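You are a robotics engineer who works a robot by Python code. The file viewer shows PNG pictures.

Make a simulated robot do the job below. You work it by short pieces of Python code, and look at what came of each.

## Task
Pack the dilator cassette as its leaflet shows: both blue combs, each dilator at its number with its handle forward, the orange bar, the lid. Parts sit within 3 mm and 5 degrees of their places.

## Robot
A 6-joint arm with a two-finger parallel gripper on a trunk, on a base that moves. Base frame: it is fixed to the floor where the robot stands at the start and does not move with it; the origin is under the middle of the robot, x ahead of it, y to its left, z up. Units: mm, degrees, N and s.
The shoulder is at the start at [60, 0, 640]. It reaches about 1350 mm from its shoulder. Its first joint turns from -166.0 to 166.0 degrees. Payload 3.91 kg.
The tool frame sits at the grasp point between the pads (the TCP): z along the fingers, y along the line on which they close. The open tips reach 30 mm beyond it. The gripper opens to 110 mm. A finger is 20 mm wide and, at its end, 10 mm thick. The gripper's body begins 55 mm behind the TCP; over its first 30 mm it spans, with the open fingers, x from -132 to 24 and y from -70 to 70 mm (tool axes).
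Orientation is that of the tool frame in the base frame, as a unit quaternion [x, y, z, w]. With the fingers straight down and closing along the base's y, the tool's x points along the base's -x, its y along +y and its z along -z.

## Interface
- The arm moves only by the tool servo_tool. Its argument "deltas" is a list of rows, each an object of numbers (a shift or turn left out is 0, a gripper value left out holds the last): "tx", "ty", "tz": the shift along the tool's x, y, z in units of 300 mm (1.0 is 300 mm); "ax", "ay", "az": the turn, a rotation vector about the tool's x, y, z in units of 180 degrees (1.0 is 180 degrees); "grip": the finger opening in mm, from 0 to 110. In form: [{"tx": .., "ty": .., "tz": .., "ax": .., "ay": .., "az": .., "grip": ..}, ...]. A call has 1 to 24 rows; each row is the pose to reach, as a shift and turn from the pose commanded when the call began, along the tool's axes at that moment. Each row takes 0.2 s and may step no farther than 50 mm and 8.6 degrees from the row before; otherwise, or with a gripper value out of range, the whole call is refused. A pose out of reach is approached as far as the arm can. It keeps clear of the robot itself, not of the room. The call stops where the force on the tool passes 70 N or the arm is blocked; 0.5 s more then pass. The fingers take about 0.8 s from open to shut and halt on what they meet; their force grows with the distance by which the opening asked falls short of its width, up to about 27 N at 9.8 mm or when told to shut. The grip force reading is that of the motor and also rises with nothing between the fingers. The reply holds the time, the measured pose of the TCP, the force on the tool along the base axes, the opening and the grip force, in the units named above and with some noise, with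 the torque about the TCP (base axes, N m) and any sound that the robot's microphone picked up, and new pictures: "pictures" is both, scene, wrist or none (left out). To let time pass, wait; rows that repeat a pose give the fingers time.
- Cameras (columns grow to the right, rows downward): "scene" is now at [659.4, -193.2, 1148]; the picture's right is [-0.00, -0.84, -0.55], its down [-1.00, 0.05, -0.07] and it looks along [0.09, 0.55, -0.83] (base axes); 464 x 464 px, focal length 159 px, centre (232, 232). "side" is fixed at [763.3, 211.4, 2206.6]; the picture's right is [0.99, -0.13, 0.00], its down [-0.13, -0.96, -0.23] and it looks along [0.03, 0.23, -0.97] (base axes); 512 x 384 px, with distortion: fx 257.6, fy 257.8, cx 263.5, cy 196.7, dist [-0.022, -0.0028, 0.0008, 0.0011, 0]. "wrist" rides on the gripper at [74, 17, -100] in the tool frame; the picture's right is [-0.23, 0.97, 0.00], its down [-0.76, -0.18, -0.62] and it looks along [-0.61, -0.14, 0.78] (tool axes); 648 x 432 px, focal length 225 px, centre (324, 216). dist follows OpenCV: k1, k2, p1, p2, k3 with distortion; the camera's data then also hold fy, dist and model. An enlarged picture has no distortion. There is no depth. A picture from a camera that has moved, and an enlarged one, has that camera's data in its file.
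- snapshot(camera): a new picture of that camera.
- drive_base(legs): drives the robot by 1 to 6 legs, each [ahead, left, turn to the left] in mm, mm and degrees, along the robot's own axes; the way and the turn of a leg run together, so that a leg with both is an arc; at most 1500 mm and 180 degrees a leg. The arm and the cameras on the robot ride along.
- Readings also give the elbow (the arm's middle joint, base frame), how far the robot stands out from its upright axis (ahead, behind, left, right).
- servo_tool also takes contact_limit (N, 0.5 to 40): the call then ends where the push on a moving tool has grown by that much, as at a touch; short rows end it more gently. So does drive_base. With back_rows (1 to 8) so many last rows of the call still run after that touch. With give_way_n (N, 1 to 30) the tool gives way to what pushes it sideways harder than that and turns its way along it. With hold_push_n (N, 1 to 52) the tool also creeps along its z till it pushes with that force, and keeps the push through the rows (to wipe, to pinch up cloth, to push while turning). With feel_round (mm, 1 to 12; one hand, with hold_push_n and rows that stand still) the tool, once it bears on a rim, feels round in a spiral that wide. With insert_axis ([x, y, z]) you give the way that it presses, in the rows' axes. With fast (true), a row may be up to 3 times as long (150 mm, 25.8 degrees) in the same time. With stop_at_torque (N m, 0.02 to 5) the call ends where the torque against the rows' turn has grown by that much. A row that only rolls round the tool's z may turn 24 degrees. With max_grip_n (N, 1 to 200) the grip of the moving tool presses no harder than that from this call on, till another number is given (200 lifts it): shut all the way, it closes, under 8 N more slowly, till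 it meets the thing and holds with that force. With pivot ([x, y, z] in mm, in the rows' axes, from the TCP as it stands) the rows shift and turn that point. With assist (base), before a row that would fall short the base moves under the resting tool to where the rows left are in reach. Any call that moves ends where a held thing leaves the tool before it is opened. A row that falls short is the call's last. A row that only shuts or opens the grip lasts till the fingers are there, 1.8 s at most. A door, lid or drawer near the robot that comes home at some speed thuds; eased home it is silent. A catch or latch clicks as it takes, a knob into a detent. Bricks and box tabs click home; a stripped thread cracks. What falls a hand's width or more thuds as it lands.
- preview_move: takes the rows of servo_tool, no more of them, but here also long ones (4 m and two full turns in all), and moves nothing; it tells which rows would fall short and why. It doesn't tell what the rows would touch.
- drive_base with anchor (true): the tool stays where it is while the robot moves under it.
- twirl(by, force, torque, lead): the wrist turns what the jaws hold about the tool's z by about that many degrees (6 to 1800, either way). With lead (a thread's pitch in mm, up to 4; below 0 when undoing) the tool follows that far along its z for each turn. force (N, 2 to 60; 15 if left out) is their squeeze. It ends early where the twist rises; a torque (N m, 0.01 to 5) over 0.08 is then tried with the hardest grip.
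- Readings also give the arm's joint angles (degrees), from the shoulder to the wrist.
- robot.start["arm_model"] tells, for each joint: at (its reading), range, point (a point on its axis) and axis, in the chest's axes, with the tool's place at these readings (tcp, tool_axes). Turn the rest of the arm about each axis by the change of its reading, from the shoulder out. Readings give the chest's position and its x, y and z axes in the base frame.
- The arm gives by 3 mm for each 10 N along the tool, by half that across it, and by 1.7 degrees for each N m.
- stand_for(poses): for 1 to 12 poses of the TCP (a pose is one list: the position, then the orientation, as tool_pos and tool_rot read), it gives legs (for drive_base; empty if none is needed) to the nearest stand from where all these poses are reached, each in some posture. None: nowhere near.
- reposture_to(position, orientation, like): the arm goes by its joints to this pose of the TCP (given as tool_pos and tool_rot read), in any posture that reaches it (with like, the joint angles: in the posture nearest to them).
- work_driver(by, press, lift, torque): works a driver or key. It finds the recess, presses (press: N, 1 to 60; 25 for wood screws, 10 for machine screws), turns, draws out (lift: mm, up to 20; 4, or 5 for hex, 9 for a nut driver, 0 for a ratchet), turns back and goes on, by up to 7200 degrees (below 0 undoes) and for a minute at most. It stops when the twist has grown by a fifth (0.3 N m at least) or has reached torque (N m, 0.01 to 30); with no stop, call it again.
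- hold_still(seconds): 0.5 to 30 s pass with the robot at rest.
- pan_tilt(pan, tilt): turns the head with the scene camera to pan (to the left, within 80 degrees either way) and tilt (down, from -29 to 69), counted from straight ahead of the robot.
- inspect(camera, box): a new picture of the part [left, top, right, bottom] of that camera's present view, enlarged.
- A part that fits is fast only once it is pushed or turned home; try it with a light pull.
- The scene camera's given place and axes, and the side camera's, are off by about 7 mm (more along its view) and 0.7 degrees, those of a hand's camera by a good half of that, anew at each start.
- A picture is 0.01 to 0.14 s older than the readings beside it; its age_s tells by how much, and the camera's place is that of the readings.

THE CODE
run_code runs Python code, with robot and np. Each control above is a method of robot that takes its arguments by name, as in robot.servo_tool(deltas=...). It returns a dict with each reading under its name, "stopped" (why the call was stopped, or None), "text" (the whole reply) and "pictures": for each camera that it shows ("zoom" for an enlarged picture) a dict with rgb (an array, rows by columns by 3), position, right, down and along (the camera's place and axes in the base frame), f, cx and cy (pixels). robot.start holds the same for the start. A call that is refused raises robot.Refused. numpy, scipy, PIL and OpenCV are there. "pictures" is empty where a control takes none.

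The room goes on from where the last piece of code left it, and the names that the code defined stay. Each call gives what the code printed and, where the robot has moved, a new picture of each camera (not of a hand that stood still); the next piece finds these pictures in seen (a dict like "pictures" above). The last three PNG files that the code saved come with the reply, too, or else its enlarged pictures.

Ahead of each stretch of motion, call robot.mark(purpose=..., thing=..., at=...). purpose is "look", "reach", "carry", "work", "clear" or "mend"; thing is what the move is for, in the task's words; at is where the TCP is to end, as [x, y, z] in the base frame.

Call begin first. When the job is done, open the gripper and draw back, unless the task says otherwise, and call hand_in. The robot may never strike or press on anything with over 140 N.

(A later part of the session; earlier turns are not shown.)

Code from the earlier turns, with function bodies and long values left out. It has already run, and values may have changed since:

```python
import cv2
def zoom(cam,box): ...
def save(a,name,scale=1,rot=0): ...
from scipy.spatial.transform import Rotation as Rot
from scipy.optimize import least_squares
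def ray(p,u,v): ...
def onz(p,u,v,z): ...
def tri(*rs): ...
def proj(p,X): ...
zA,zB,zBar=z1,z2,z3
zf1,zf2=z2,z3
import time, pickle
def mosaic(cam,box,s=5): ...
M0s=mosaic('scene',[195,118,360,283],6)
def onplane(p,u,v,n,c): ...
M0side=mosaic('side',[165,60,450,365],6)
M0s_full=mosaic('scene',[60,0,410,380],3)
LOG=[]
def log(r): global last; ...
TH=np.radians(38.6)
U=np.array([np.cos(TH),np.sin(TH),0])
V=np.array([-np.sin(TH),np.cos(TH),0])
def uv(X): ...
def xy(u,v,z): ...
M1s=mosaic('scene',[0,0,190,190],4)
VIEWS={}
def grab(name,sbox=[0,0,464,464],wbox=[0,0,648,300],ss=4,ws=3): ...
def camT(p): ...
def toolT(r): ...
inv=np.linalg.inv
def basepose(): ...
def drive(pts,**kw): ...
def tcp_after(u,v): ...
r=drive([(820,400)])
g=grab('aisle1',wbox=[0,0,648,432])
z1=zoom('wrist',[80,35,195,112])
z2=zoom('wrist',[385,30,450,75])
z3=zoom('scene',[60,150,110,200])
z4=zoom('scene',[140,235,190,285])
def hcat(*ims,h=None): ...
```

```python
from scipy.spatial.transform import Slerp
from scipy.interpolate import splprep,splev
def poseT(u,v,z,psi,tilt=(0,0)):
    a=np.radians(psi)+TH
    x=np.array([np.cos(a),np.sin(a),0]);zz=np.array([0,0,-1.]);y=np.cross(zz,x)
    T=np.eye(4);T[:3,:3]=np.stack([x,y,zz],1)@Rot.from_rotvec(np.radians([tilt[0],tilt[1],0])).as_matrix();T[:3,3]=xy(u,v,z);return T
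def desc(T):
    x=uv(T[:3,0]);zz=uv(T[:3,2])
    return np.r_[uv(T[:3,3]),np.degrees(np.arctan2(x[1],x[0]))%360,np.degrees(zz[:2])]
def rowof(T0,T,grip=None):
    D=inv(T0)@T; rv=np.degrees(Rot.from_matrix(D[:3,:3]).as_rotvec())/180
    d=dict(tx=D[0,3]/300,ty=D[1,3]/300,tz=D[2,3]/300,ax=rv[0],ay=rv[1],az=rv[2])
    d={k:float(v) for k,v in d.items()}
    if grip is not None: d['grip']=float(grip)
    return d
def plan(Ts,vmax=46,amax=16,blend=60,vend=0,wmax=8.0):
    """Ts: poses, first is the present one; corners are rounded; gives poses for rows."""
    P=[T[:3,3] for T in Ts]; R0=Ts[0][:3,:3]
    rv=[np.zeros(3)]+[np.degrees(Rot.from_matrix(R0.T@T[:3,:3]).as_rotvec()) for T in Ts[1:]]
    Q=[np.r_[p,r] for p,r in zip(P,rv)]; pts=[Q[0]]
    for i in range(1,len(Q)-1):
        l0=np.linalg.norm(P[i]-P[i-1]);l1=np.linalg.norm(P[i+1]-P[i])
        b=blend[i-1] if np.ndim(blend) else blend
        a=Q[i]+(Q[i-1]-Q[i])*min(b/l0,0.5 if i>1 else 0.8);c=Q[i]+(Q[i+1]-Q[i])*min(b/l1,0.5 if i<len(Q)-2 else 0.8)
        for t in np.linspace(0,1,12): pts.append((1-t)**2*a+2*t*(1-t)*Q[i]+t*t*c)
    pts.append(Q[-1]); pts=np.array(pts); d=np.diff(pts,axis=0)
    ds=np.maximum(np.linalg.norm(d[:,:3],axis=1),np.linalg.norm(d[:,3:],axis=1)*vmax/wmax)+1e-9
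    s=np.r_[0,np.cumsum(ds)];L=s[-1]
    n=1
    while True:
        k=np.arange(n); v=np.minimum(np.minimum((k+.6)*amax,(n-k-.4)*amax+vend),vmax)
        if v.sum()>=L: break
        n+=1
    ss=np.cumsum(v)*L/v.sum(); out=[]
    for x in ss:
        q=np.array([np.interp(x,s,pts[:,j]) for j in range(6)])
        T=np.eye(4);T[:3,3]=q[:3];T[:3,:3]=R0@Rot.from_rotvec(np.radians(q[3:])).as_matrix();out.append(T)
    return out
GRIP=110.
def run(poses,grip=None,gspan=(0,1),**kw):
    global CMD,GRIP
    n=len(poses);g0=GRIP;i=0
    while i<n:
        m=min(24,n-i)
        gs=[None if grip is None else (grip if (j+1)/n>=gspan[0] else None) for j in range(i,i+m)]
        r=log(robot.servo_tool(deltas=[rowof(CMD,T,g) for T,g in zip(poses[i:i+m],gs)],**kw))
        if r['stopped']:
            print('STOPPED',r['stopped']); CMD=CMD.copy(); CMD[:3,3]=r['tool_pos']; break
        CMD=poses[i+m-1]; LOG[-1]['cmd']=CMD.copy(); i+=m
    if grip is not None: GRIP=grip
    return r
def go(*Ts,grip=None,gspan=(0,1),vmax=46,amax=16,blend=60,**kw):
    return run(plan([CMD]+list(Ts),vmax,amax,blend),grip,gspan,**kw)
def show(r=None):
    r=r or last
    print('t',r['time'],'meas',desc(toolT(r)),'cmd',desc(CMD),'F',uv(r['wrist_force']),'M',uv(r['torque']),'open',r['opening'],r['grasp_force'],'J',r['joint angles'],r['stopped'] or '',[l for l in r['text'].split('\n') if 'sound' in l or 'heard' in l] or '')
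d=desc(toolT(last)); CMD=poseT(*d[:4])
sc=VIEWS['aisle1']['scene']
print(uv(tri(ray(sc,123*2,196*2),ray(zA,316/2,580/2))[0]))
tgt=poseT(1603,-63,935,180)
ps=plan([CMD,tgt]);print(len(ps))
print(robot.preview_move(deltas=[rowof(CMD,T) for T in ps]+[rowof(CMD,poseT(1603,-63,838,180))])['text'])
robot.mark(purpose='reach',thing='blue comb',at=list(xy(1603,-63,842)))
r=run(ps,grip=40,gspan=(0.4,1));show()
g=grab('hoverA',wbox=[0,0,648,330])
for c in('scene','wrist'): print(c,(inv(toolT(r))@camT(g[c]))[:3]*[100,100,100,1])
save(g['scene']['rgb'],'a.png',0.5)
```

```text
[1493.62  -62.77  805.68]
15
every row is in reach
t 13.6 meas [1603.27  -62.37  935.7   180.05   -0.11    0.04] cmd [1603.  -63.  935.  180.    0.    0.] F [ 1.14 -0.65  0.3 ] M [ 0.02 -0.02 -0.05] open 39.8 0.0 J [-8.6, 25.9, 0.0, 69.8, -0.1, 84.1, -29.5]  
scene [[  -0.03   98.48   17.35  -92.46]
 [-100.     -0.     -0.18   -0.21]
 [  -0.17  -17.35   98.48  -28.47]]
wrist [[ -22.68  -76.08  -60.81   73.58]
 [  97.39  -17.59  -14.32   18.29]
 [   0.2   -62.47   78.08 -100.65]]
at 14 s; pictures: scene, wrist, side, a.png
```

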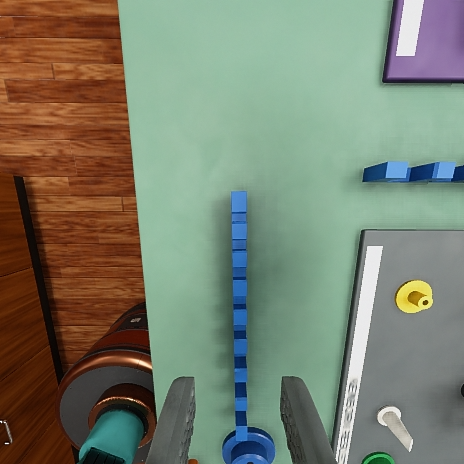

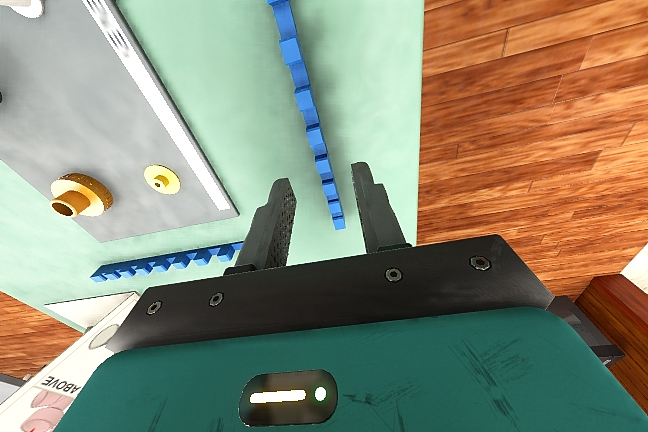

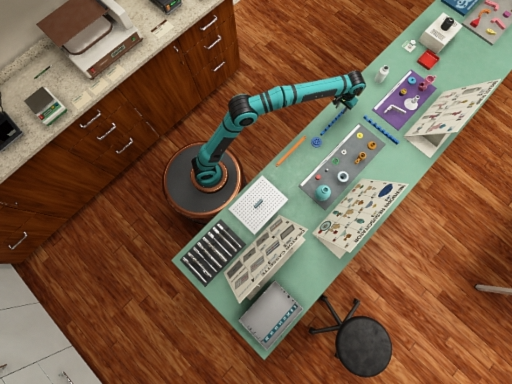

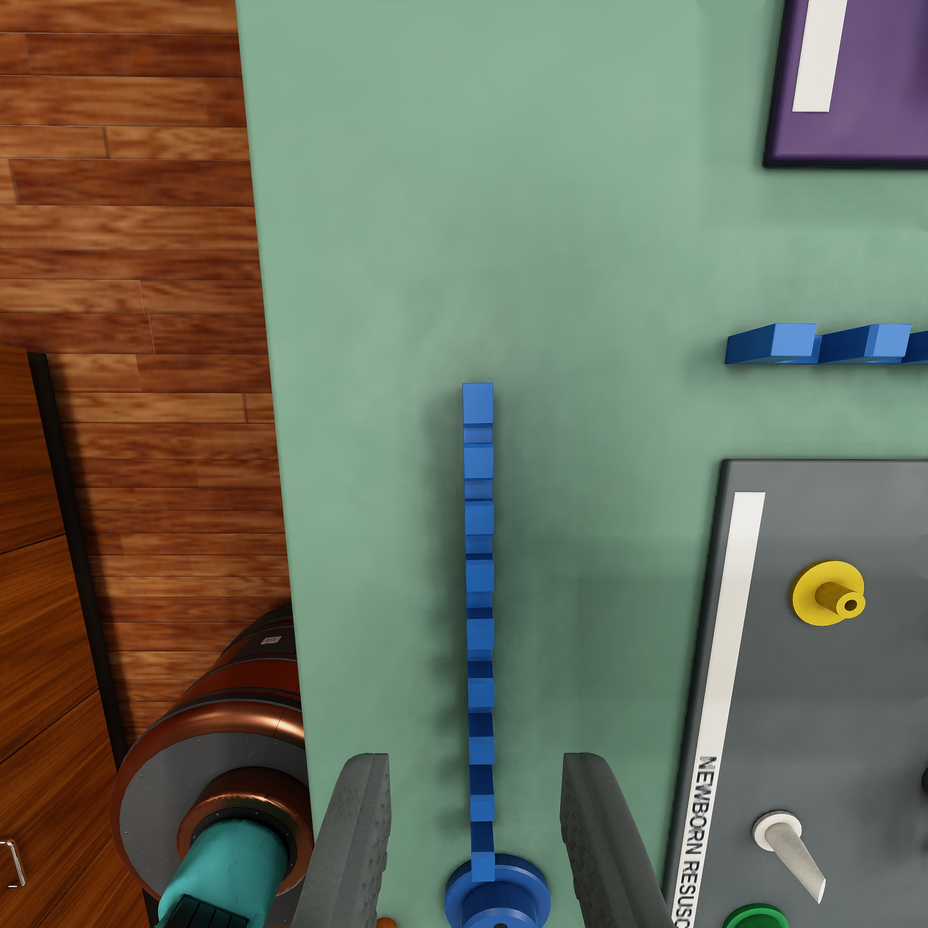

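```python
def T6(p):
    T=np.eye(4);T[:3,:3]=Rot.from_rotvec(np.radians(p[3:6])).as_matrix();T[:3,3]=p[:3];return T
def p6(T): return np.r_[T[:3,3],np.degrees(Rot.from_matrix(T[:3,:3]).as_rotvec())]
def avgT(Ts):
    return Ts[0]@T6(np.mean([p6(inv(Ts[0])@T) for T in Ts],0))
def nominal():
    global NOM
    NOM={c:avgT([inv(toolT(v['r']))@camT(v[c]) for v in VIEWS.values() if c in v]) for c in('scene','wrist')}
def measT(v):
    Rs=[toolT(v['r'])]+[camT(v[c])@inv(NOM[c]) for c in('scene','wrist') if c in v]
    T=avgT(Rs)
    T[:3,3]=np.mean([v['r']['tool_pos']]+[v[c]['position']-T[:3,:3]@NOM[c][:3,3] for c in('scene','wrist') if c in v],0)
    return T
nominal()
FREE={'side':M0side,'M0s':M0s,'M1s':M1s}
CAL={'X':{c:NOM[c].copy() for c in NOM},'T':{n:measT(v) for n,v in VIEWS.items()},'F':{n:camT(p) for n,p in FREE.items()}}
def withT(p,T):
    q=dict(p);q.update(position=T[:3,3],right=T[:3,0],down=T[:3,1],along=T[:3,2]);return q
def pic(key,cal=None):
    cal=cal or CAL
    if key=='M0sf': return withT(M0s_full,cal['F']['M0s'])
    if key in FREE: return withT(FREE[key],cal['F'][key])
    n,c=key.split('/')
    if n not in cal['T']: cal['T'][n]=measT(VIEWS[n])
    return withT(VIEWS[n][c],cal['T'][n]@cal['X'][c])
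def ortho(p,O,A,B,na,nb,res):
    a,b=np.meshgrid((np.arange(na)+.5)*res,(np.arange(nb)+.5)*res)
    X=O+a[...,None]*A+b[...,None]*B
    q=X-p['position'];zc_=q@p['along']
    m=proj(p,X).astype(np.float32)-0.5; m[zc_<=1]=-100
    im=cv2.remap(p['rgb'],m[...,0],m[...,1],cv2.INTER_LINEAR)
    h,w=p['rgb'].shape[:2]
    return im,(m[...,0]>1)&(m[...,1]>1)&(m[...,0]<w-2)&(m[...,1]<h-2)
def top(p,u0,u1,v0,v1,z,res):
    return ortho(p,xy(u0,v1,z),U,-V,int((u1-u0)/res),int((v1-v0)/res),res)[0]
sl=np.array([0,-np.sin(np.radians(28)),np.cos(np.radians(28))])
c=VIEWS['corner']
print(uv(tri(ray(c['scene'],491*2,374*2),ray(c['wrist'],326*3,174*3))[0]))
c=VIEWS['aisle1']
print(uv(tri(ray(c['scene'],757*2,402*2),ray(c['wrist'],195*3,190*3))[0]))
print('lid',uv(tri(ray(c['scene'],545*2,503*2),ray(c['wrist'],273*3,115*3))[0]))
print('lid',uv(tri(ray(c['scene'],686*2,686*2),ray(VIEWS['corner']['scene'],284*2,143*2))[0]))
print('bar',uv(tri(ray(c['scene'],339*2,532*2),ray(c['wrist'],409*3,54*3))[0]))
c=VIEWS['hoverA']
print('label',uv(tri(ray(c['scene'],765*2,492*2),ray(c['wrist'],218*3,211*3))[0]))
print('comb',uv(tri(ray(c['scene'],493*2,383*2),ray(c['wrist'],335*3,230*3))[0]))
```

```text
[ 522.22 -218.39  813.11]
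[ 987.7  -414.53  817.33]
lid [1035.74 -194.34  827.68]
lid [ 770.23 -194.89  826.52]
bar [1138.24  -13.55  826.02]
label [1658.07 -201.78  824.2 ]
comb [1704.94  -72.79  840.83]
at 14 s; pictures: none, as the robot has not moved
```

```python
def prep(im,ok,s0=1.0,s1=8):
    g=cv2.cvtColor(im,cv2.COLOR_RGB2GRAY).astype(np.float32); g=np.log(g+12)
    return (cv2.GaussianBlur(g,(0,0),s0)-cv2.GaussianBlur(g,(0,0),s1))*ok
def woodmask(im):
    h=cv2.cvtColor(im,cv2.COLOR_RGB2HSV)
    m=((h[...,0]<20)&(h[...,0]>2)&(h[...,1]>70)&(h[...,2]>20)).astype(np.uint8)
    return cv2.morphologyEx(m,cv2.MORPH_CLOSE,np.ones((3,3),np.uint8))>0
def lslope(v0,z0,v1,z1):
    d=xy(0,v1-v0,z1-z0);return d/np.linalg.norm(d)
PL={'floor':dict(O=xy(-900,-1500,0),A=U,B=V,na=1700,nb=1100,res=2.5),
    'leaf1':dict(O=xy(522,-218,806),A=U,B=lslope(-218,806,-365,1082),na=850,nb=620,res=.5),
    'leaf2':dict(O=xy(990,-414,806),A=U,B=lslope(-218,806,-365,1082),na=850,nb=620,res=.5),
    'lid':dict(O=xy(775,-190,824),A=U,B=V,na=530,nb=390,res=.5),
    'mat':dict(O=xy(1150,-215,808),A=U,B=V,na=1100,nb=120,res=.5),
    'cas':dict(O=xy(440,-615,807),A=U,B=V,na=480,nb=130,res=.5)}
for k in PL: PL[k]['d']=np.zeros(3)
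def plane(k,d=None):
    P_=PL[k]; d=P_['d'] if d is None else d
    N=np.cross(P_['A'],P_['B']);C=P_['O']+P_['A']*P_['na']*P_['res']/2+P_['B']*P_['nb']*P_['res']/2
    R=Rot.from_rotvec(np.radians(d[1])*P_['A']+np.radians(d[2])*P_['B']).as_matrix()
    return C+N*d[0]+R@(P_['O']-C),R@P_['A'],R@P_['B'],R@N
def matchplane(k,keys,rad=25,hw=18,thr=0.72,skip=(),pairs=None):
    P_=PL[k];O,A,B,N=plane(k);res=P_['res'];I={}
    for key in keys:
        p=pic(key)
        im,ok=ortho(p,O,A,B,P_['na'],P_['nb'],res)
        if k=='floor': ok&=woodmask(im)
        if ok.sum()<4000: continue
        I[key]=(prep(im,ok),cv2.erode(ok.astype(np.uint8),np.ones((2*hw+5,2*hw+5),np.uint8),borderValue=0),p)
    out=[];ks=list(I)
    for i,a in enumerate(ks):
        for b in ks[i+1:]:
            if pairs and not pairs(a,b): continue
            m=I[a][1]&I[b][1]
            if m.sum()<300: continue
            pts=cv2.goodFeaturesToTrack(I[a][0],150,0.03,hw,mask=m,blockSize=15)
            if pts is None: continue
            Bp=cv2.copyMakeBorder(I[b][0],rad,rad,rad,rad,cv2.BORDER_CONSTANT);L=[]
            for x,y in pts[:,0].astype(int):
                t=I[a][0][y-hw:y+hw+1,x-hw:x+hw+1];s=Bp[y-hw:y+hw+1+2*rad,x-hw:x+hw+1+2*rad]
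                c=cv2.matchTemplate(s,t,cv2.TM_CCOEFF_NORMED);_,mx,_,(px,py)=cv2.minMaxLoc(c)
                if mx<thr or not(0<px<2*rad and 0<py<2*rad): continue
                n=c[py-1:py+2,px-1:px+2].astype(float);g=np.array([n[1,2]-n[1,0],n[2,1]-n[0,1]])/2
                hxy=(n[2,2]+n[0,0]-n[0,2]-n[2,0])/4
                H=np.array([[n[1,2]+n[1,0]-2*n[1,1],hxy],[hxy,n[2,1]+n[0,1]-2*n[1,1]]])
                if np.linalg.eigvalsh(H)[1]>-0.012: continue
                dd=-np.linalg.solve(H,g)
                if abs(dd).max()>1: continue
                L.append([x,y,x+px-rad+dd[0],y+py-rad+dd[1]])
            if len(L)<8: continue
            L=np.array(L)
            if k in('mat','cas'): Hh,inl=cv2.estimateAffine2D(L[:,:2].astype(np.float32),L[:,2:].astype(np.float32),ransacReprojThreshold=1.5)
            else: Hh,inl=cv2.findHomography(L[:,:2],L[:,2:],cv2.RANSAC,1.0)
            if inl is None or inl.sum()<max(8,0.5*len(L)): continue
            L=L[inl[:,0]>0]
            W=lambda q:O+(q[:,:1]+.5)*res*A+(q[:,1:]+.5)*res*B
            out.append(dict(k=k,a=a,b=b,pa=proj(I[a][2],W(L[:,:2])),pb=proj(I[b][2],W(L[:,2:])),sh=(L[:,2:]-L[:,:2]).mean(0)*res))
    return out
def allkeys(): return ['side','M0s','M0sf','M1s']+[n+'/'+c for n,v in VIEWS.items() for c in('scene','wrist') if c in v]
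t0=time.time()
MT=matchplane('floor',allkeys(),rad=25)+matchplane('leaf1',['side','corner/scene','corner/wrist','aisle1/scene','aisle1/wrist'],rad=50,hw=25)+matchplane('leaf2',['side','aisle1/scene','aisle1/wrist'],rad=50,hw=25)+matchplane('mat',allkeys(),rad=50,hw=22)+matchplane('cas',allkeys(),rad=30,hw=22)
for m in MT: print(m['k'],m['a'],m['b'],len(m['pa']),m['sh'])
print(time.time()-t0)
```

```text
floor side M0sf 38 [-27.49  21.83]
floor side start/scene 22 [-22.78   7.83]
floor side start/wrist 9 [-12.22  -0.47]
floor side corner/scene 31 [-21.55   5.87]
floor side corner/wrist 40 [-19.78   1.86]
floor side aisle1/scene 40 [-23.88   7.02]
floor side aisle1/wrist 23 [-22.78   2.23]
floor side hoverA/scene 52 [-27.05  -0.35]
floor side hoverA/wrist 32 [-24.28   0.37]
floor M0sf start/scene 25 [-3.68 -2.87]
floor M0sf corner/wrist 8 [ 2.14 -6.76]
floor start/scene start/wrist 38 [  6.1  -10.55]
floor start/scene corner/scene 62 [0.74 1.59]
floor start/scene corner/wrist 53 [ 5.7  -8.17]
floor start/scene aisle1/scene 13 [-11.48   1.63]
floor start/wrist corner/scene 12 [-3.13 13.47]
floor start/wrist corner/wrist 24 [0.83 1.36]
floor corner/scene corner/wrist 27 [  4.47 -11.44]
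floor corner/scene aisle1/scene 29 [-4.66  6.33]
floor corner/scene hoverA/scene 30 [-5.99 -0.99]
floor corner/wrist aisle1/wrist 28 [-0.95 -1.26]
floor corner/wrist hoverA/scene 8 [-6.06 -1.84]
floor corner/wrist hoverA/wrist 17 [-2.43 -2.57]
floor aisle1/scene hoverA/scene 41 [-3.8  -9.29]
floor aisle1/scene hoverA/wrist 18 [ 0.83 -4.61]
floor aisle1/wrist hoverA/wrist 17 [-1.83 -0.98]
floor hoverA/scene hoverA/wrist 31 [6.58 7.54]
leaf1 side corner/scene 38 [-4.7  11.92]
leaf1 side corner/wrist 15 [-1.85 17.55]
leaf1 side aisle1/scene 9 [-22.67  10.37]
leaf1 side aisle1/wrist 23 [-17.35  14.53]
leaf1 corner/scene corner/wrist 25 [2.87 5.17]
leaf1 aisle1/scene aisle1/wrist 20 [8.59 6.26]
leaf2 side aisle1/scene 28 [-18.03   7.75]
leaf2 aisle1/scene aisle1/wrist 10 [3.33 5.16]
mat side aisle1/scene 14 [-12.9   -2.06]
mat side aisle1/wrist 11 [-6.61 -7.33]
mat aisle1/scene aisle1/wrist 12 [ 7.54 -5.14]
cas side M0s 10 [3.56 3.85]
cas side M0sf 10 [3.61 3.84]
cas side start/scene 10 [3.54 1.69]
cas side start/wrist 8 [11.51 -4.12]
cas M0s M0sf 8 [ 0.04 -0.02]
cas M0s start/scene 8 [-0.07 -2.05]
cas M0sf start/scene 12 [-0.08 -2.11]
cas M0sf start/wrist 11 [ 7.83 -7.97]
cas start/scene start/wrist 9 [ 7.68 -5.86]
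4.2016966342926025
at 14 s; pictures: none, as the robot has not moved
```

```python
from scipy.sparse import lil_matrix
def rays(p,px):
    px=np.atleast_2d(px)
    d=p['along']+((px[:,:1]-p['cx'])/p['f'])*p['right']+((px[:,1:]-p['cy'])/p['f'])*p['down']
    return d/np.linalg.norm(d,axis=1,keepdims=True)
PTS=[]   # free points: dict key->pixel
EXTRA=[] # functions cal,q->residuals
NQ=6
def solveBA(verbose=True):
    global CAL,Qx
    names=list(VIEWS);fr=list(FREE);pls=[k for k in PL if any(m['k']==k for m in MT)]
    T0={n:measT(VIEWS[n]) for n in names};F0={n:camT(FREE[n]) for n in fr}
    def unpack(x):
        i=0;cal={'X':{},'T':{},'F':{}}
        for c in('scene','wrist'): cal['X'][c]=NOM[c]@T6(x[i:i+6]);i+=6
        for n in names: cal['T'][n]=T0[n]@T6(x[i:i+6]);i+=6
        for n in fr: cal['F'][n]=F0[n]@T6(x[i:i+6]);i+=6
        pd={}
        for k in pls: pd[k]=x[i:i+3];i+=3
        return cal,pd,x[i:]
    sig=np.r_[[6,6,9,.6,.6,.6],[4,4,6,.4,.4,.4],[.6,.6,.6,.08,.08,.08]*len(names),[8,8,14,.7,.7,.7]*len(fr),np.concatenate([[1,.02,.02] if k=='floor' else [30,4,4] if 'leaf' in k else [20,.03,.03] for k in pls]),[3]*NQ]
    def fun(x,rep=False):
        cal,pd,q=unpack(x);R=[x/sig];cache={}
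        def gp(k):
            if k not in cache: cache[k]=pic(k,cal)
            return cache[k]
        PP={k:plane(k,pd[k]) for k in pls}
        for m in MT:
            O,A,B,N=PP[m['k']];Xs=[]
            for key,px in((m['a'],m['pa']),(m['b'],m['pb'])):
                p=gp(key);d=rays(p,px);Xs.append(p['position']+d*(((O-p['position'])@N)/(d@N))[:,None])
            e=Xs[0]-Xs[1];e=np.stack([e@A,e@B],1)
            s=1.2 if m['k']=='floor' else .4 if 'side' in(m['a'],m['b']) else .2
            s*=max(1,np.sqrt(len(e)/20))
            if rep: print(m['k'],m['a'],m['b'],len(e),e.mean(0),e.std(0))
            e=(e/s).ravel();R.append(e/(1+e*e/4)**.25)
        for o in PTS:
            X=tri(*[ray(gp(k),*px) for k,px in o.items()])[0]
            e=np.concatenate([proj(gp(k),X)-px for k,px in o.items()]);R.append(e/1.0)
            if rep: print('pt',uv(X),e)
        for f in EXTRA:
            e=f(cal,q);R.append(e)
            if rep: print('extra',e)
        return np.concatenate(R)
    x0=np.concatenate([p6(inv(NOM[c])@CAL['X'][c]) for c in('scene','wrist')]+[p6(inv(T0[n])@CAL['T'].get(n,T0[n])) for n in names]+[p6(inv(F0[n])@CAL['F'][n]) for n in fr]+[PL[k]['d'] for k in pls]+[np.zeros(NQ)])
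    s=least_squares(fun,x0,x_scale=sig,max_nfev=15)
    CAL,pd,Qx=unpack(s.x)
    for k in pls: PL[k]['d']=pd[k]
    sd=np.sqrt(np.diag(inv(s.jac.T@s.jac)))
    if verbose:
        print('cost',s.cost,len(s.fun))
        for i,n in enumerate(['scene','wrist']+names+fr): print(n,s.x[6*i:6*i+6],'+-',sd[6*i:6*i+6])
        for k in pls: print(k,uv(plane(k)[0]),pd[k])
        print('q',Qx,'Xs',CAL['X']['scene'][:3,3],'Xw',CAL['X']['wrist'][:3,3])
    return lambda:fun(s.x,True)
rep=solveBA()
def crop(p,x,y,w,h,s):
    q=dict(p);im=p['rgb'];pad=400
    im=cv2.copyMakeBorder(im,pad,pad,pad,pad,cv2.BORDER_CONSTANT);x=int(x);y=int(y)
    q['rgb']=cv2.resize(im[y+pad:y+pad+h,x+pad:x+pad+w],None,fx=s,fy=s,interpolation=cv2.INTER_CUBIC)
    q.update(f=p['f']*s,cx=(p['cx']-x)*s,cy=(p['cy']-y)*s);return q
def gam(im,g=.6): return (255*(im/255.)**g).astype(np.uint8)
FS40=mosaic('scene',[160,365,315,442],6);FW40=mosaic('wrist',[245,150,400,250],6)
save(gam(FS40['rgb']),'a.png',1.5);save(gam(FW40['rgb']),'b.png',1.5)
```

```text
cost 20641.794817733356 2193
scene [-0. -0. -0.  0.  0. -0.] +- [1.98 1.74 1.54 0.05 0.05 0.06]
wrist [ 0. -0. -0.  0. -0.  0.] +- [1.92 1.87 1.45 0.05 0.06 0.06]
start [ 0. -0.  0. -0.  0. -0.] +- [0.51 0.51 0.46 0.04 0.04 0.04]
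corner [-0.  0.  0.  0.  0.  0.] +- [0.44 0.43 0.45 0.04 0.04 0.04]
aisle1 [-0.  0.  0.  0. -0.  0.] +- [0.52 0.52 0.47 0.04 0.04 0.04]
hoverA [-0.  0. -0. -0. -0. -0.] +- [0.58 0.58 0.54 0.05 0.05 0.05]
side [-0.  0. -0. -0. -0. -0.] +- [2.18 2.21 2.33 0.04 0.05 0.05]
M0s [ 0. -0. -0.  0.  0. -0.] +- [1.67 1.96 1.98 0.05 0.05 0.05]
M1s [-0. -0.  0.  0.  0.  0.] +- [ 8.   8.  14.   0.7  0.7  0.7]
floor [ -900. -1500.     0.] [0. 0. 0.]
leaf1 [ 522. -218.  806.] [-0.  0.  0.]
leaf2 [ 990. -414.  806.] [-0.  0. -0.]
mat [1150. -215.  808.] [ 0. -0.  0.]
cas [ 440. -615.  807.] [ 0. -0. -0.]
q [0. 0. 0. 0. 0. 0.] Xs [-92.1    0.03 -28.88] Xw [  74.97   17.35 -100.57]
at 14 s; pictures: a.png, b.png
```

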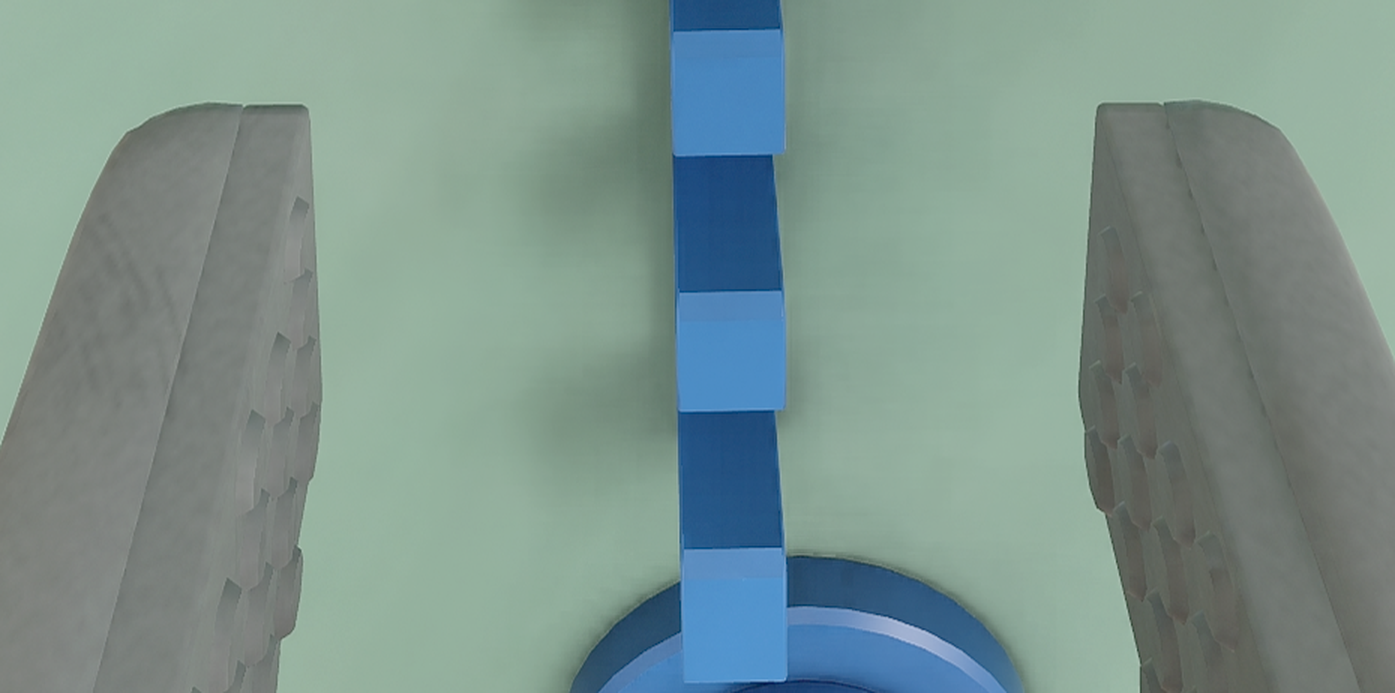

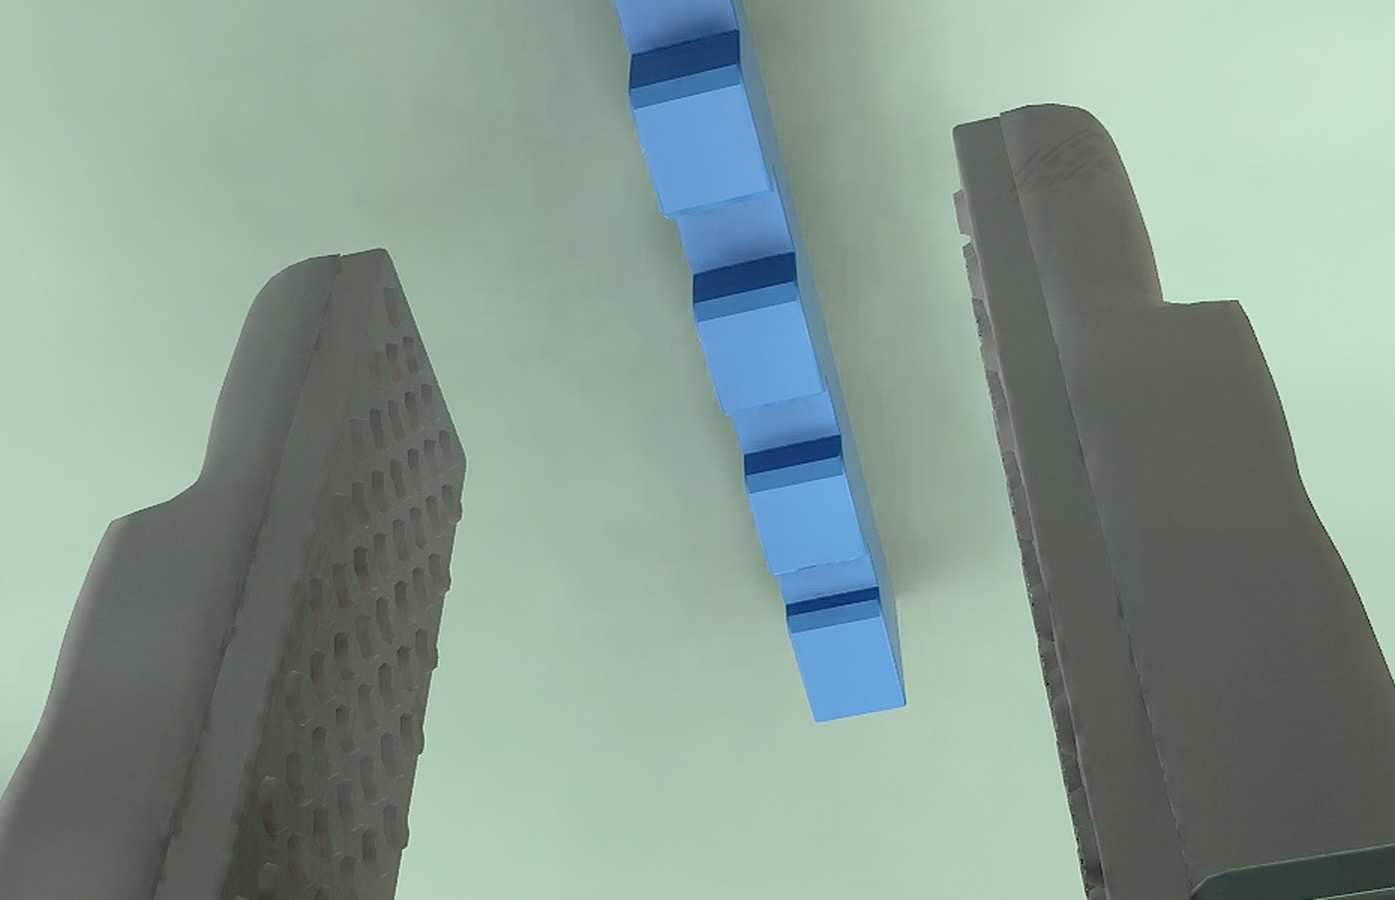

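```python
class Sol: pass
def least_squares(fun,x0,x_scale=None,max_nfev=25,**k):
    x=np.array(x0,float);sc=np.ones(len(x)) if x_scale is None else np.asarray(x_scale,float);lam=1e-4
    f=fun(x)
    for it in range(max_nfev):
        J=np.stack([(fun(x+np.eye(len(x))[i]*sc[i]*1e-4)-f)/(sc[i]*1e-4) for i in range(len(x))],1)
        H=J.T@J;g=J.T@f;ok=False
        for _ in range(10):
            dx=-np.linalg.solve(H+lam*np.diag(np.diag(H))*1e-2+1e-12*np.eye(len(x)),g)
            for st in(1,.5):
                f2=fun(x+dx*st)
                if st==1: fa=f2
            if fa@fa<=f2@f2: f2=fa;st=1
            if f2@f2<f@f: ok=True;break
            lam*=10
        if not ok: break
        gain=f@f-f2@f2;x=x+dx*st;f=f2;lam/=5
        if gain<1e-4*(f@f)+1e-9: break
    s=Sol();s.x=x;s.fun=f;s.jac=J;s.cost=f@f/2;return s
strip=lambda p:{k:p[k] for k in('f','cx','cy')}
FING=[('scene',strip(FS40),39.8,-1,1,(308,105)),('scene',strip(FS40),39.8,1,1,(322,395)),('scene',strip(FS40),39.8,-1,-1,(1098,103)),('scene',strip(FS40),39.8,1,-1,(1079,393)),
 ('wrist',strip(FW40),39.8,1,-1,(385,248)),('wrist',strip(FW40),39.8,-1,-1,(466,460)),('wrist',strip(FW40),39.8,1,1,(953,127)),
 ('wrist',strip(zf1),110.1,1,1,(291,118)),('wrist',strip(zf1),110.1,-1,1,(291,265)),('wrist',strip(zf2),110.1,1,-1,(665,99)),('wrist',strip(zf2),110.1,-1,-1,(731,218))]
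def fing(cal,q):
    R=[]
    for c,p,o,sx,sy,px in FING:
        X=np.array([sx*(9.5+q[0]),sy*(o/2+q[1]*.2),30+q[2]*.05])
        e=proj(withT(p,cal['X'][c]),X)-np.array(px)/1.5
        near=(sx<0)==(c=='scene')
        R.append(e/[1,1 if near else 4])
    return np.concatenate(R)
EXTRA[:]=[fing]
t0=time.time();rep=solveBA();print(time.time()-t0)
_=rep()
```

```text
cost 447.4888259705854 2215
scene [-2.82  3.33 -3.1   0.52  0.18 -0.04] +- [0.09 0.1  0.2  0.04 0.04 0.05]
wrist [ 2.38 -0.16  0.4   0.05 -0.09  0.06] +- [0.13 0.18 0.17 0.05 0.04 0.04]
start [ 0.04  0.63  0.32 -0.02  0.02 -0.02] +- [0.46 0.45 0.39 0.04 0.04 0.04]
corner [-0.07 -0.29  0.12  0.   -0.01 -0.03] +- [0.37 0.38 0.36 0.04 0.04 0.04]
aisle1 [ 0.07 -0.18  0.27  0.02 -0.02 -0.04] +- [0.39 0.38 0.36 0.04 0.04 0.04]
hoverA [ 0.06 -0.28 -0.61  0.01 -0.05 -0.  ] +- [0.52 0.52 0.48 0.04 0.04 0.04]
side [ 0.24  2.84  3.22 -0.19 -0.31 -0.09] +- [0.7  0.64 0.78 0.02 0.03 0.03]
M0s [-2.13  3.65 -3.4   0.53  0.17 -0.05] +- [0.41 0.44 0.47 0.03 0.03 0.03]
M1s [ 0. -0.  0.  0.  0.  0.] +- [ 8.   8.  14.   0.7  0.7  0.7]
floor [ -900.   -1500.       0.53] [-0.03 -0.    0.01]
leaf1 [ 522.   -206.23  812.38] [-7.72  1.98 -0.09]
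leaf2 [ 990.   -401.27  812.88] [-9.15  1.94 -0.02]
mat [1150.   -215.    825.95] [17.95  0.    0.  ]
cas [ 440.   -615.    826.62] [19.62 -0.   -0.  ]
q [0.27 4.05 0.14 0.   0.   0.  ] Xs [-89.36   2.86 -32.51] Xw [  74.31   19.64 -100.15]
1.1412699222564697
floor side M0sf 38 [-0.01  0.06] [0.37 0.92]
floor side start/scene 22 [0.19 0.01] [0.37 0.79]
floor side start/wrist 9 [0.39 0.4 ] [0.41 1.18]
floor side corner/scene 31 [-0.09 -0.02] [0.13 0.74]
floor side corner/wrist 40 [-0.09  0.02] [0.28 0.64]
floor side aisle1/scene 40 [ 0.09 -0.  ] [0.28 0.8 ]
floor side aisle1/wrist 23 [-0.05 -0.06] [0.34 0.65]
floor side hoverA/scene 52 [-0.07  0.5 ] [0.27 0.84]
floor side hoverA/wrist 32 [ 0.1 -0.6] [0.28 0.61]
floor M0sf start/scene 25 [ 0.03 -0.04] [0.19 0.42]
floor M0sf corner/wrist 8 [-0.26  0.22] [0.34 0.17]
floor start/scene start/wrist 38 [0.05 0.02] [0.38 0.98]
floor start/scene corner/scene 62 [ 0.39 -0.12] [0.27 0.52]
floor start/scene corner/wrist 53 [-0.04  0.04] [0.25 0.67]
floor start/scene aisle1/scene 13 [-0.05  0.25] [0.15 0.83]
floor start/wrist corner/scene 12 [0.31 0.12] [0.22 1.06]
floor start/wrist corner/wrist 24 [-0.04 -0.2 ] [0.57 0.37]
floor corner/scene corner/wrist 27 [-0.47  0.32] [0.29 0.62]
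floor corner/scene aisle1/scene 29 [-0.16 -0.63] [0.26 0.68]
floor corner/scene hoverA/scene 30 [ 0.07 -0.13] [0.42 0.59]
floor corner/wrist aisle1/wrist 28 [0.11 0.17] [0.35 0.55]
floor corner/wrist hoverA/scene 8 [0.06 0.07] [0.21 1.71]
floor corner/wrist hoverA/wrist 17 [0.15 0.28] [0.33 0.47]
floor aisle1/scene hoverA/scene 41 [-0.21  1.  ] [0.24 0.63]
floor aisle1/scene hoverA/wrist 18 [-0.21 -1.22] [0.32 0.37]
floor aisle1/wrist hoverA/wrist 17 [ 0.19 -0.25] [0.35 0.48]
floor hoverA/scene hoverA/wrist 31 [ 0.24 -2.16] [0.34 0.64]
leaf1 side corner/scene 38 [-0.06  0.09] [0.11 0.21]
leaf1 side corner/wrist 15 [ 0.06 -0.1 ] [0.08 0.19]
leaf1 side aisle1/scene 9 [-1.99 -0.19] [3.73 0.69]
leaf1 side aisle1/wrist 23 [-0.05 -0.03] [0.12 0.21]
leaf1 corner/scene corner/wrist 25 [ 0.18 -0.06] [0.02 0.06]
leaf1 aisle1/scene aisle1/wrist 20 [ 0.06 -0.23] [0.25 0.13]
leaf2 side aisle1/scene 28 [ 0.06 -0.01] [0.16 0.15]
leaf2 aisle1/scene aisle1/wrist 10 [ 0.09 -0.1 ] [0.05 0.04]
mat side aisle1/scene 14 [-0.07 -0.08] [0.07 0.07]
mat side aisle1/wrist 11 [0.12 0.01] [0.12 0.1 ]
mat aisle1/scene aisle1/wrist 12 [0.12 0.06] [0.14 0.03]
cas side M0s 10 [ 0.02 -0.01] [0.08 0.05]
cas side M0sf 10 [-0.02 -0.  ] [0.08 0.05]
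cas side start/scene 10 [-0.07 -0.05] [0.1  0.05]
cas side start/wrist 8 [0.12 0.04] [0.1  0.05]
cas M0s M0sf 8 [-0.04  0.02] [0.02 0.02]
cas M0s start/scene 8 [-0.08 -0.04] [0.04 0.04]
cas M0sf start/scene 12 [-0.04 -0.04] [0.04 0.03]
cas M0sf start/wrist 11 [0.11 0.07] [0.05 0.05]
cas start/scene start/wrist 9 [0.19 0.13] [0.04 0.05]
extra [-5.59 -0.55 -5.6   1.32 -5.69 -1.19 -5.51  1.06 -6.46  2.   -5.71  1.14 -7.51  2.47 -5.44  1.47 -5.04  0.91 -3.53  0.27 -2.78  0.46]
at 14 s; pictures: none, as the robot has not moved
```

```python
print('lid',uv(tri(ray(pic('aisle1/scene'),545*2,503*2),ray(pic('aisle1/wrist'),273*3,115*3))[0]))
PL['lid']['O']=xy(775,-185,836)
PL['mat']['O']=xy(1150,-215,826);PL['mat']['d']*=0
PL['cas']['O']=xy(440,-610,826.5);PL['cas']['d']*=0
def rematch(keys=None,pairs=None):
    keys=keys or allkeys()
    front=[k for k in keys if k=='side' or uv(pic(k)['position'])[1]>-300]
    return matchplane('floor',keys,rad=5,pairs=pairs)+matchplane('leaf1',front,rad=8,hw=20,thr=.8,pairs=pairs)+matchplane('leaf2',front,rad=8,hw=20,thr=.8,pairs=pairs)+matchplane('mat',keys,rad=8,hw=20,pairs=pairs)+matchplane('cas',keys,rad=8,hw=18,pairs=pairs)+matchplane('lid',keys,rad=10,hw=20,thr=.8,pairs=pairs)
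MT=rematch()
EXTRA[:]=[]
rep=solveBA()
import io,contextlib
def repo(filt):
    f=io.StringIO()
    with contextlib.redirect_stdout(f): rep()
    print('\n'.join(l for l in f.getvalue().split('\n') if any(a in l for a in filt)))
repo(['lid','hoverA'])
print(fing(CAL,np.zeros(6)))
```

```text
lid [1036.72 -192.41  829.46]
cost 172.2908291406683 3532
scene [-1.91  2.69 -3.42  0.54  0.18 -0.06] +- [1.52 1.5  1.37 0.04 0.05 0.06]
wrist [ 2.07  0.52  0.7   0.03 -0.11  0.06] +- [1.46 1.62 1.21 0.04 0.05 0.05]
start [-0.07  0.29 -0.1  -0.    0.04 -0.  ] +- [0.49 0.48 0.38 0.04 0.04 0.04]
corner [ 0.09 -0.33 -0.42  0.   -0.   -0.01] +- [0.39 0.39 0.33 0.04 0.04 0.04]
aisle1 [-0.47  0.17 -0.01  0.02 -0.   -0.03] +- [0.5  0.5  0.32 0.04 0.04 0.04]
hoverA [ 0.42 -0.05  0.49 -0.02 -0.04  0.04] +- [0.57 0.58 0.4  0.04 0.04 0.04]
side [ 1.2   2.82  1.57 -0.21 -0.31 -0.09] +- [1.62 1.43 2.05 0.02 0.02 0.04]
M0s [-1.53  2.79 -4.59  0.53  0.19 -0.06] +- [1.27 1.75 1.71 0.03 0.03 0.04]
M1s [ 0. -0.  0.  0.  0.  0.] +- [ 8.   8.  14.   0.7  0.7  0.7]
floor [ -900.   -1500.      -0.44] [-0.42 -0.   -0.  ]
leaf1 [ 522.01 -206.85  812.06] [-6.75  2.   -0.14]
leaf2 [ 990.   -402.23  812.37] [-8.06  1.93 -0.03]
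lid [ 775.   -185.    832.41] [-3.54  0.   -0.02]
mat [1150.   -215.    826.29] [ 0.36  0.   -0.02]
cas [ 440.   -610.    827.03] [0.52 0.   0.  ]
q [0. 0. 0. 0. 0. 0.] Xs [-90.05   1.95 -32.72] Xw [  73.68   19.17 -100.34]
floor side hoverA/scene 50 [-0.22  0.18] [0.33 0.84]
floor side hoverA/wrist 33 [ 0.13 -0.42] [0.27 0.52]
floor corner/scene hoverA/scene 26 [-0.15  0.06] [0.27 0.77]
floor corner/wrist hoverA/scene 8 [-0.05 -0.77] [0.14 1.49]
floor corner/wrist hoverA/wrist 14 [ 0.25 -0.15] [0.3 0.3]
floor aisle1/scene hoverA/scene 47 [-0.17  0.8 ] [0.18 0.42]
floor aisle1/scene hoverA/wrist 20 [-0.14 -0.62] [0.34 0.24]
floor aisle1/wrist hoverA/wrist 21 [ 0.36 -0.62] [0.4  0.38]
floor hoverA/scene hoverA/wrist 29 [ 0.14 -1.57] [0.31 0.68]
mat side hoverA/scene 8 [-0.06 -0.07] [0.08 0.04]
mat aisle1/scene hoverA/scene 8 [0.02 0.07] [0.06 0.02]
lid side corner/scene 68 [0.11 0.03] [0.09 0.05]
lid side corner/wrist 8 [0.09 0.05] [0.06 0.01]
lid side aisle1/scene 136 [0.12 0.06] [0.11 0.06]
lid side aisle1/wrist 39 [0.15 0.04] [0.05 0.03]
lid corner/scene corner/wrist 15 [-0.02  0.02] [0.01 0.01]
lid aisle1/scene aisle1/wrist 41 [ 0.01 -0.02] [0.05 0.05]
[ -6.17   7.37  -6.55   1.72 -29.05   6.98 -27.62   1.53   4.44  -4.63   3.09  -1.27 -10.88  -1.27  -7.45  -0.85  -6.9   -0.26   2.53  -3.53   1.78  -0.91]
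at 14 s; pictures: none, as the robot has not moved
```

```python
ps_,pw_=pic('hoverA/scene'),pic('hoverA/wrist')
c1=crop(ps_,900,740,120,120,5);c2=crop(ps_,1450,960,120,120,5);c3=crop(pw_,620,580,100,100,6)
c4=crop(ps_,1640,1150,120,120,5);c5=crop(pw_,420,500,100,100,6)
save(hcat(c1['rgb'],c2['rgb'],c3['rgb']),'a.png');save(hcat(c4['rgb'],c5['rgb']),'b.png')
# zoom consistency: same feature in different zooms
for box in([160,365,237,442],[175,350,215,390],[100,330,230,460]):
    z=zoom('scene',box);print(z['f'],z['cx'],z['cy'])
    k=FS40['f']/z['f'];M=np.array([[k,0,FS40['cx']-k*z['cx']+.5*k-.5],[0,k,FS40['cy']-k*z['cy']+.5*k-.5]])
    a=cv2.warpAffine(z['rgb'],M,(930,462),flags=cv2.INTER_CUBIC)
    A_=cv2.cvtColor(a,cv2.COLOR_RGB2GRAY)[30:140,100:260].astype(np.float32);B_=cv2.cvtColor(FS40['rgb'],cv2.COLOR_RGB2GRAY)[30:140,100:260].astype(np.float32)
    print(cv2.findTransformECC(A_,B_,np.eye(2,3,dtype=np.float32),cv2.MOTION_TRANSLATION)[1][:,2])
```

```text
955.8 433.9 -801.5
[ 0.2  -0.07]
1839.9 661.2 -1368.8
[0.15 0.05]
566.1 471.1 -349.8
[ 0.01 -0.08]
at 14 s; pictures: a.png, b.png
```

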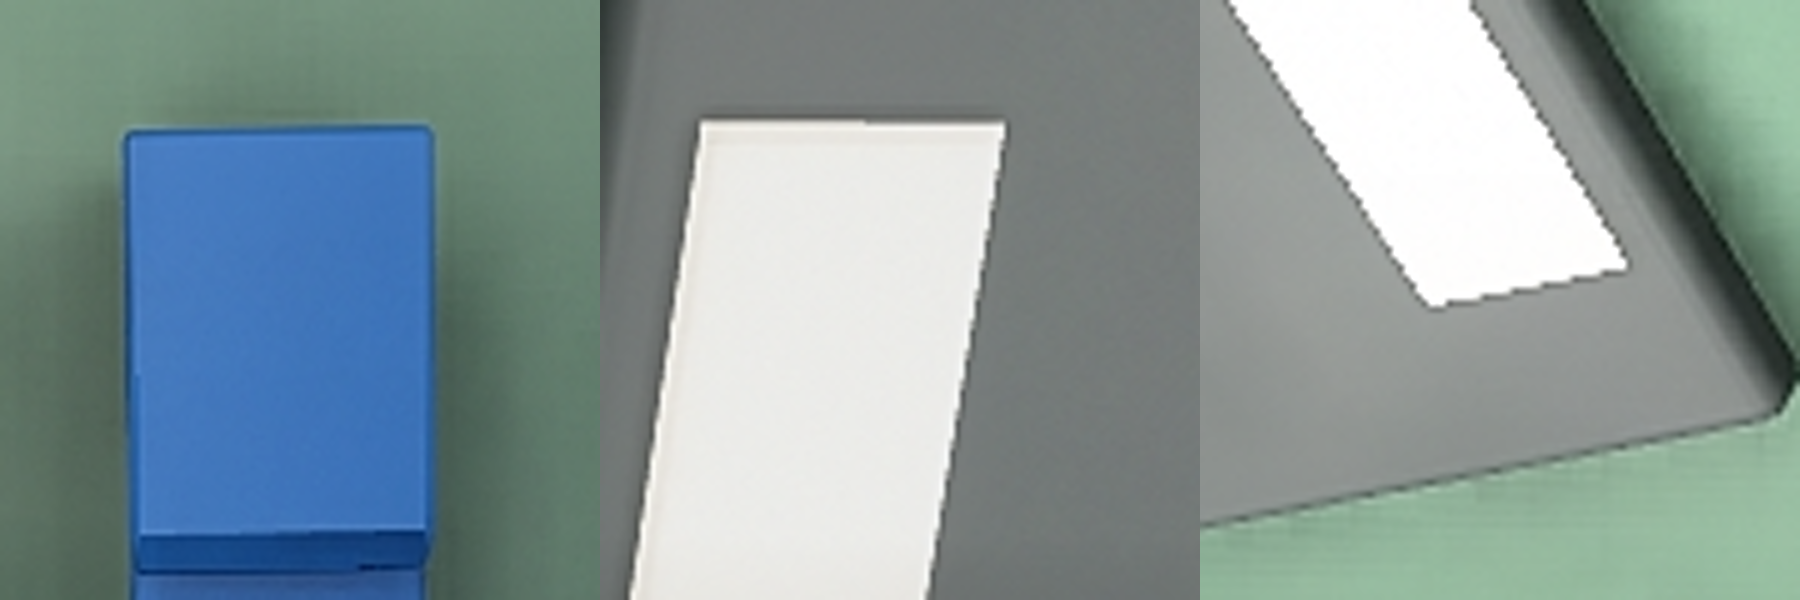

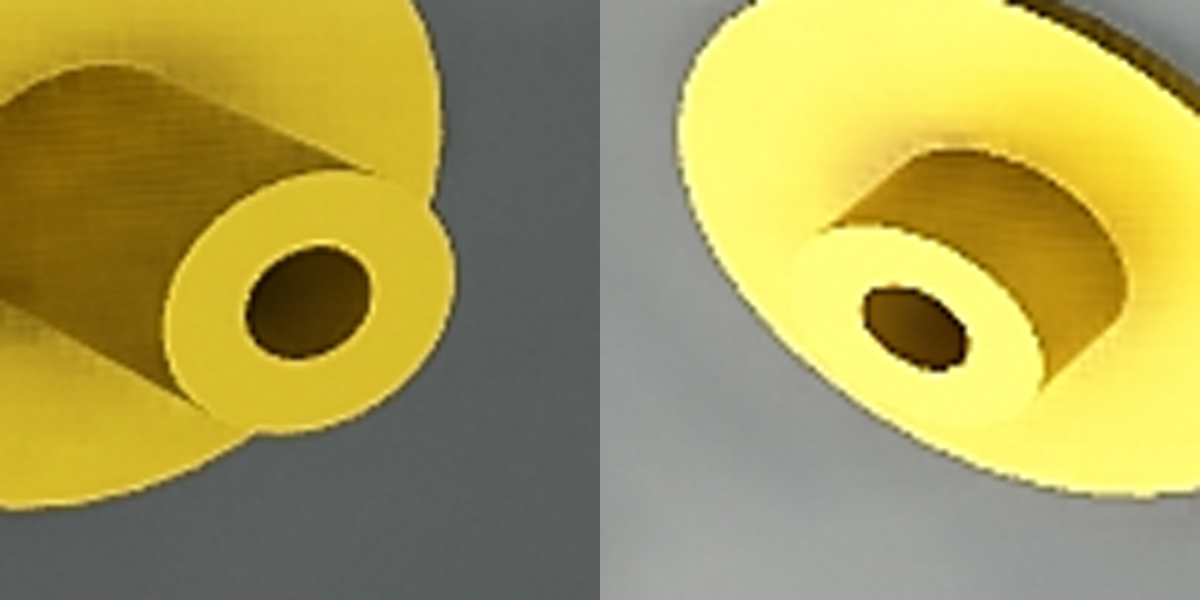

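```python
def conv(c,p,px,off=0,s=1):
    k=p['f']/c['f'];return np.array([((px[0]-off)/s-c['cx'])*k+p['cx'],(px[1]/s-c['cy'])*k+p['cy']])
PTS[:]=[{'hoverA/scene':conv(c1,ps_,(124,130)),'hoverA/wrist':conv(FW40,pw_,(906,705),0,1.5)},
 {'hoverA/scene':conv(c1,ps_,(434,125)),'hoverA/wrist':conv(FW40,pw_,(816,722),0,1.5)},
 {'hoverA/scene':conv(c2,ps_,(701,121),600),'hoverA/wrist':conv(c3,pw_,(1629,266),1200)},
 {'hoverA/scene':conv(c2,ps_,(1007,123),600),'hoverA/wrist':conv(c3,pw_,(1432,310),1200)},
 {'hoverA/scene':conv(c4,ps_,(309,302)),'hoverA/wrist':conv(c5,pw_,(915,328),600)}]
for o in PTS:
    X,e=tri(*[ray(pic(k),*px) for k,px in o.items()]);print(uv(X),e[0]*2,[proj(pic(k),X)-px for k,px in o.items()])
def ecc(a,b):
    A_=cv2.cvtColor(a,cv2.COLOR_RGB2GRAY).astype(np.float32);B_=cv2.cvtColor(b,cv2.COLOR_RGB2GRAY).astype(np.float32)
    return cv2.findTransformECC(A_,B_,np.eye(2,3,dtype=np.float32),cv2.MOTION_TRANSLATION)[1][:,2]
ims=[]
for n in('start','corner','aisle1'):
    p=VIEWS[n]['scene'];ims.append(np.concatenate([gam(crop(p,400,1490,100,60,5)['rgb']),gam(crop(p,1380,1490,100,60,5)['rgb'])],1))
save(np.concatenate(ims,0),'a.png')
for n in('corner','aisle1','hoverA'): print(n,ecc(VIEWS['start']['wrist']['rgb'][790:860,1140:1220],VIEWS[n]['wrist']['rgb'][790:860,1140:1220]),VIEWS[n]['r']['head pan, tilt'])
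print(conv(FS40,ps_,(308,105),0,1.5),conv(FS40,ps_,(1098,103),0,1.5))
```

```text
[1704.21  -59.39  840.67] 1.4702406568537414 [array([-3.76, -0.4 ]), array([-1.91,  0.17])]
[1704.37  -71.33  840.88] 1.701822394053455 [array([-4.38, -0.23]), array([-2.16,  0.41])]
[1656.63 -185.17  825.99] 1.3173471033845354 [array([-3.74,  0.07]), array([-1.38,  1.12])]
[1656.67 -198.92  826.48] 1.1959227663529564 [array([-3.57,  0.08]), array([-1.22,  1.06])]
[1606.4  -236.56  836.39] 1.131004506647428 [array([-3.88, -0.54]), array([-1.37,  1.16])]
corner [ 0.12 -0.23] [0.0, 10.0]
aisle1 [ 0.11 -0.18] [0.0, 10.0]
hoverA [-0.54 -0.63] [0.0, 10.0]
[ 776.89 1506.67] [1128.   1505.78]
at 14 s; pictures: a.png
```

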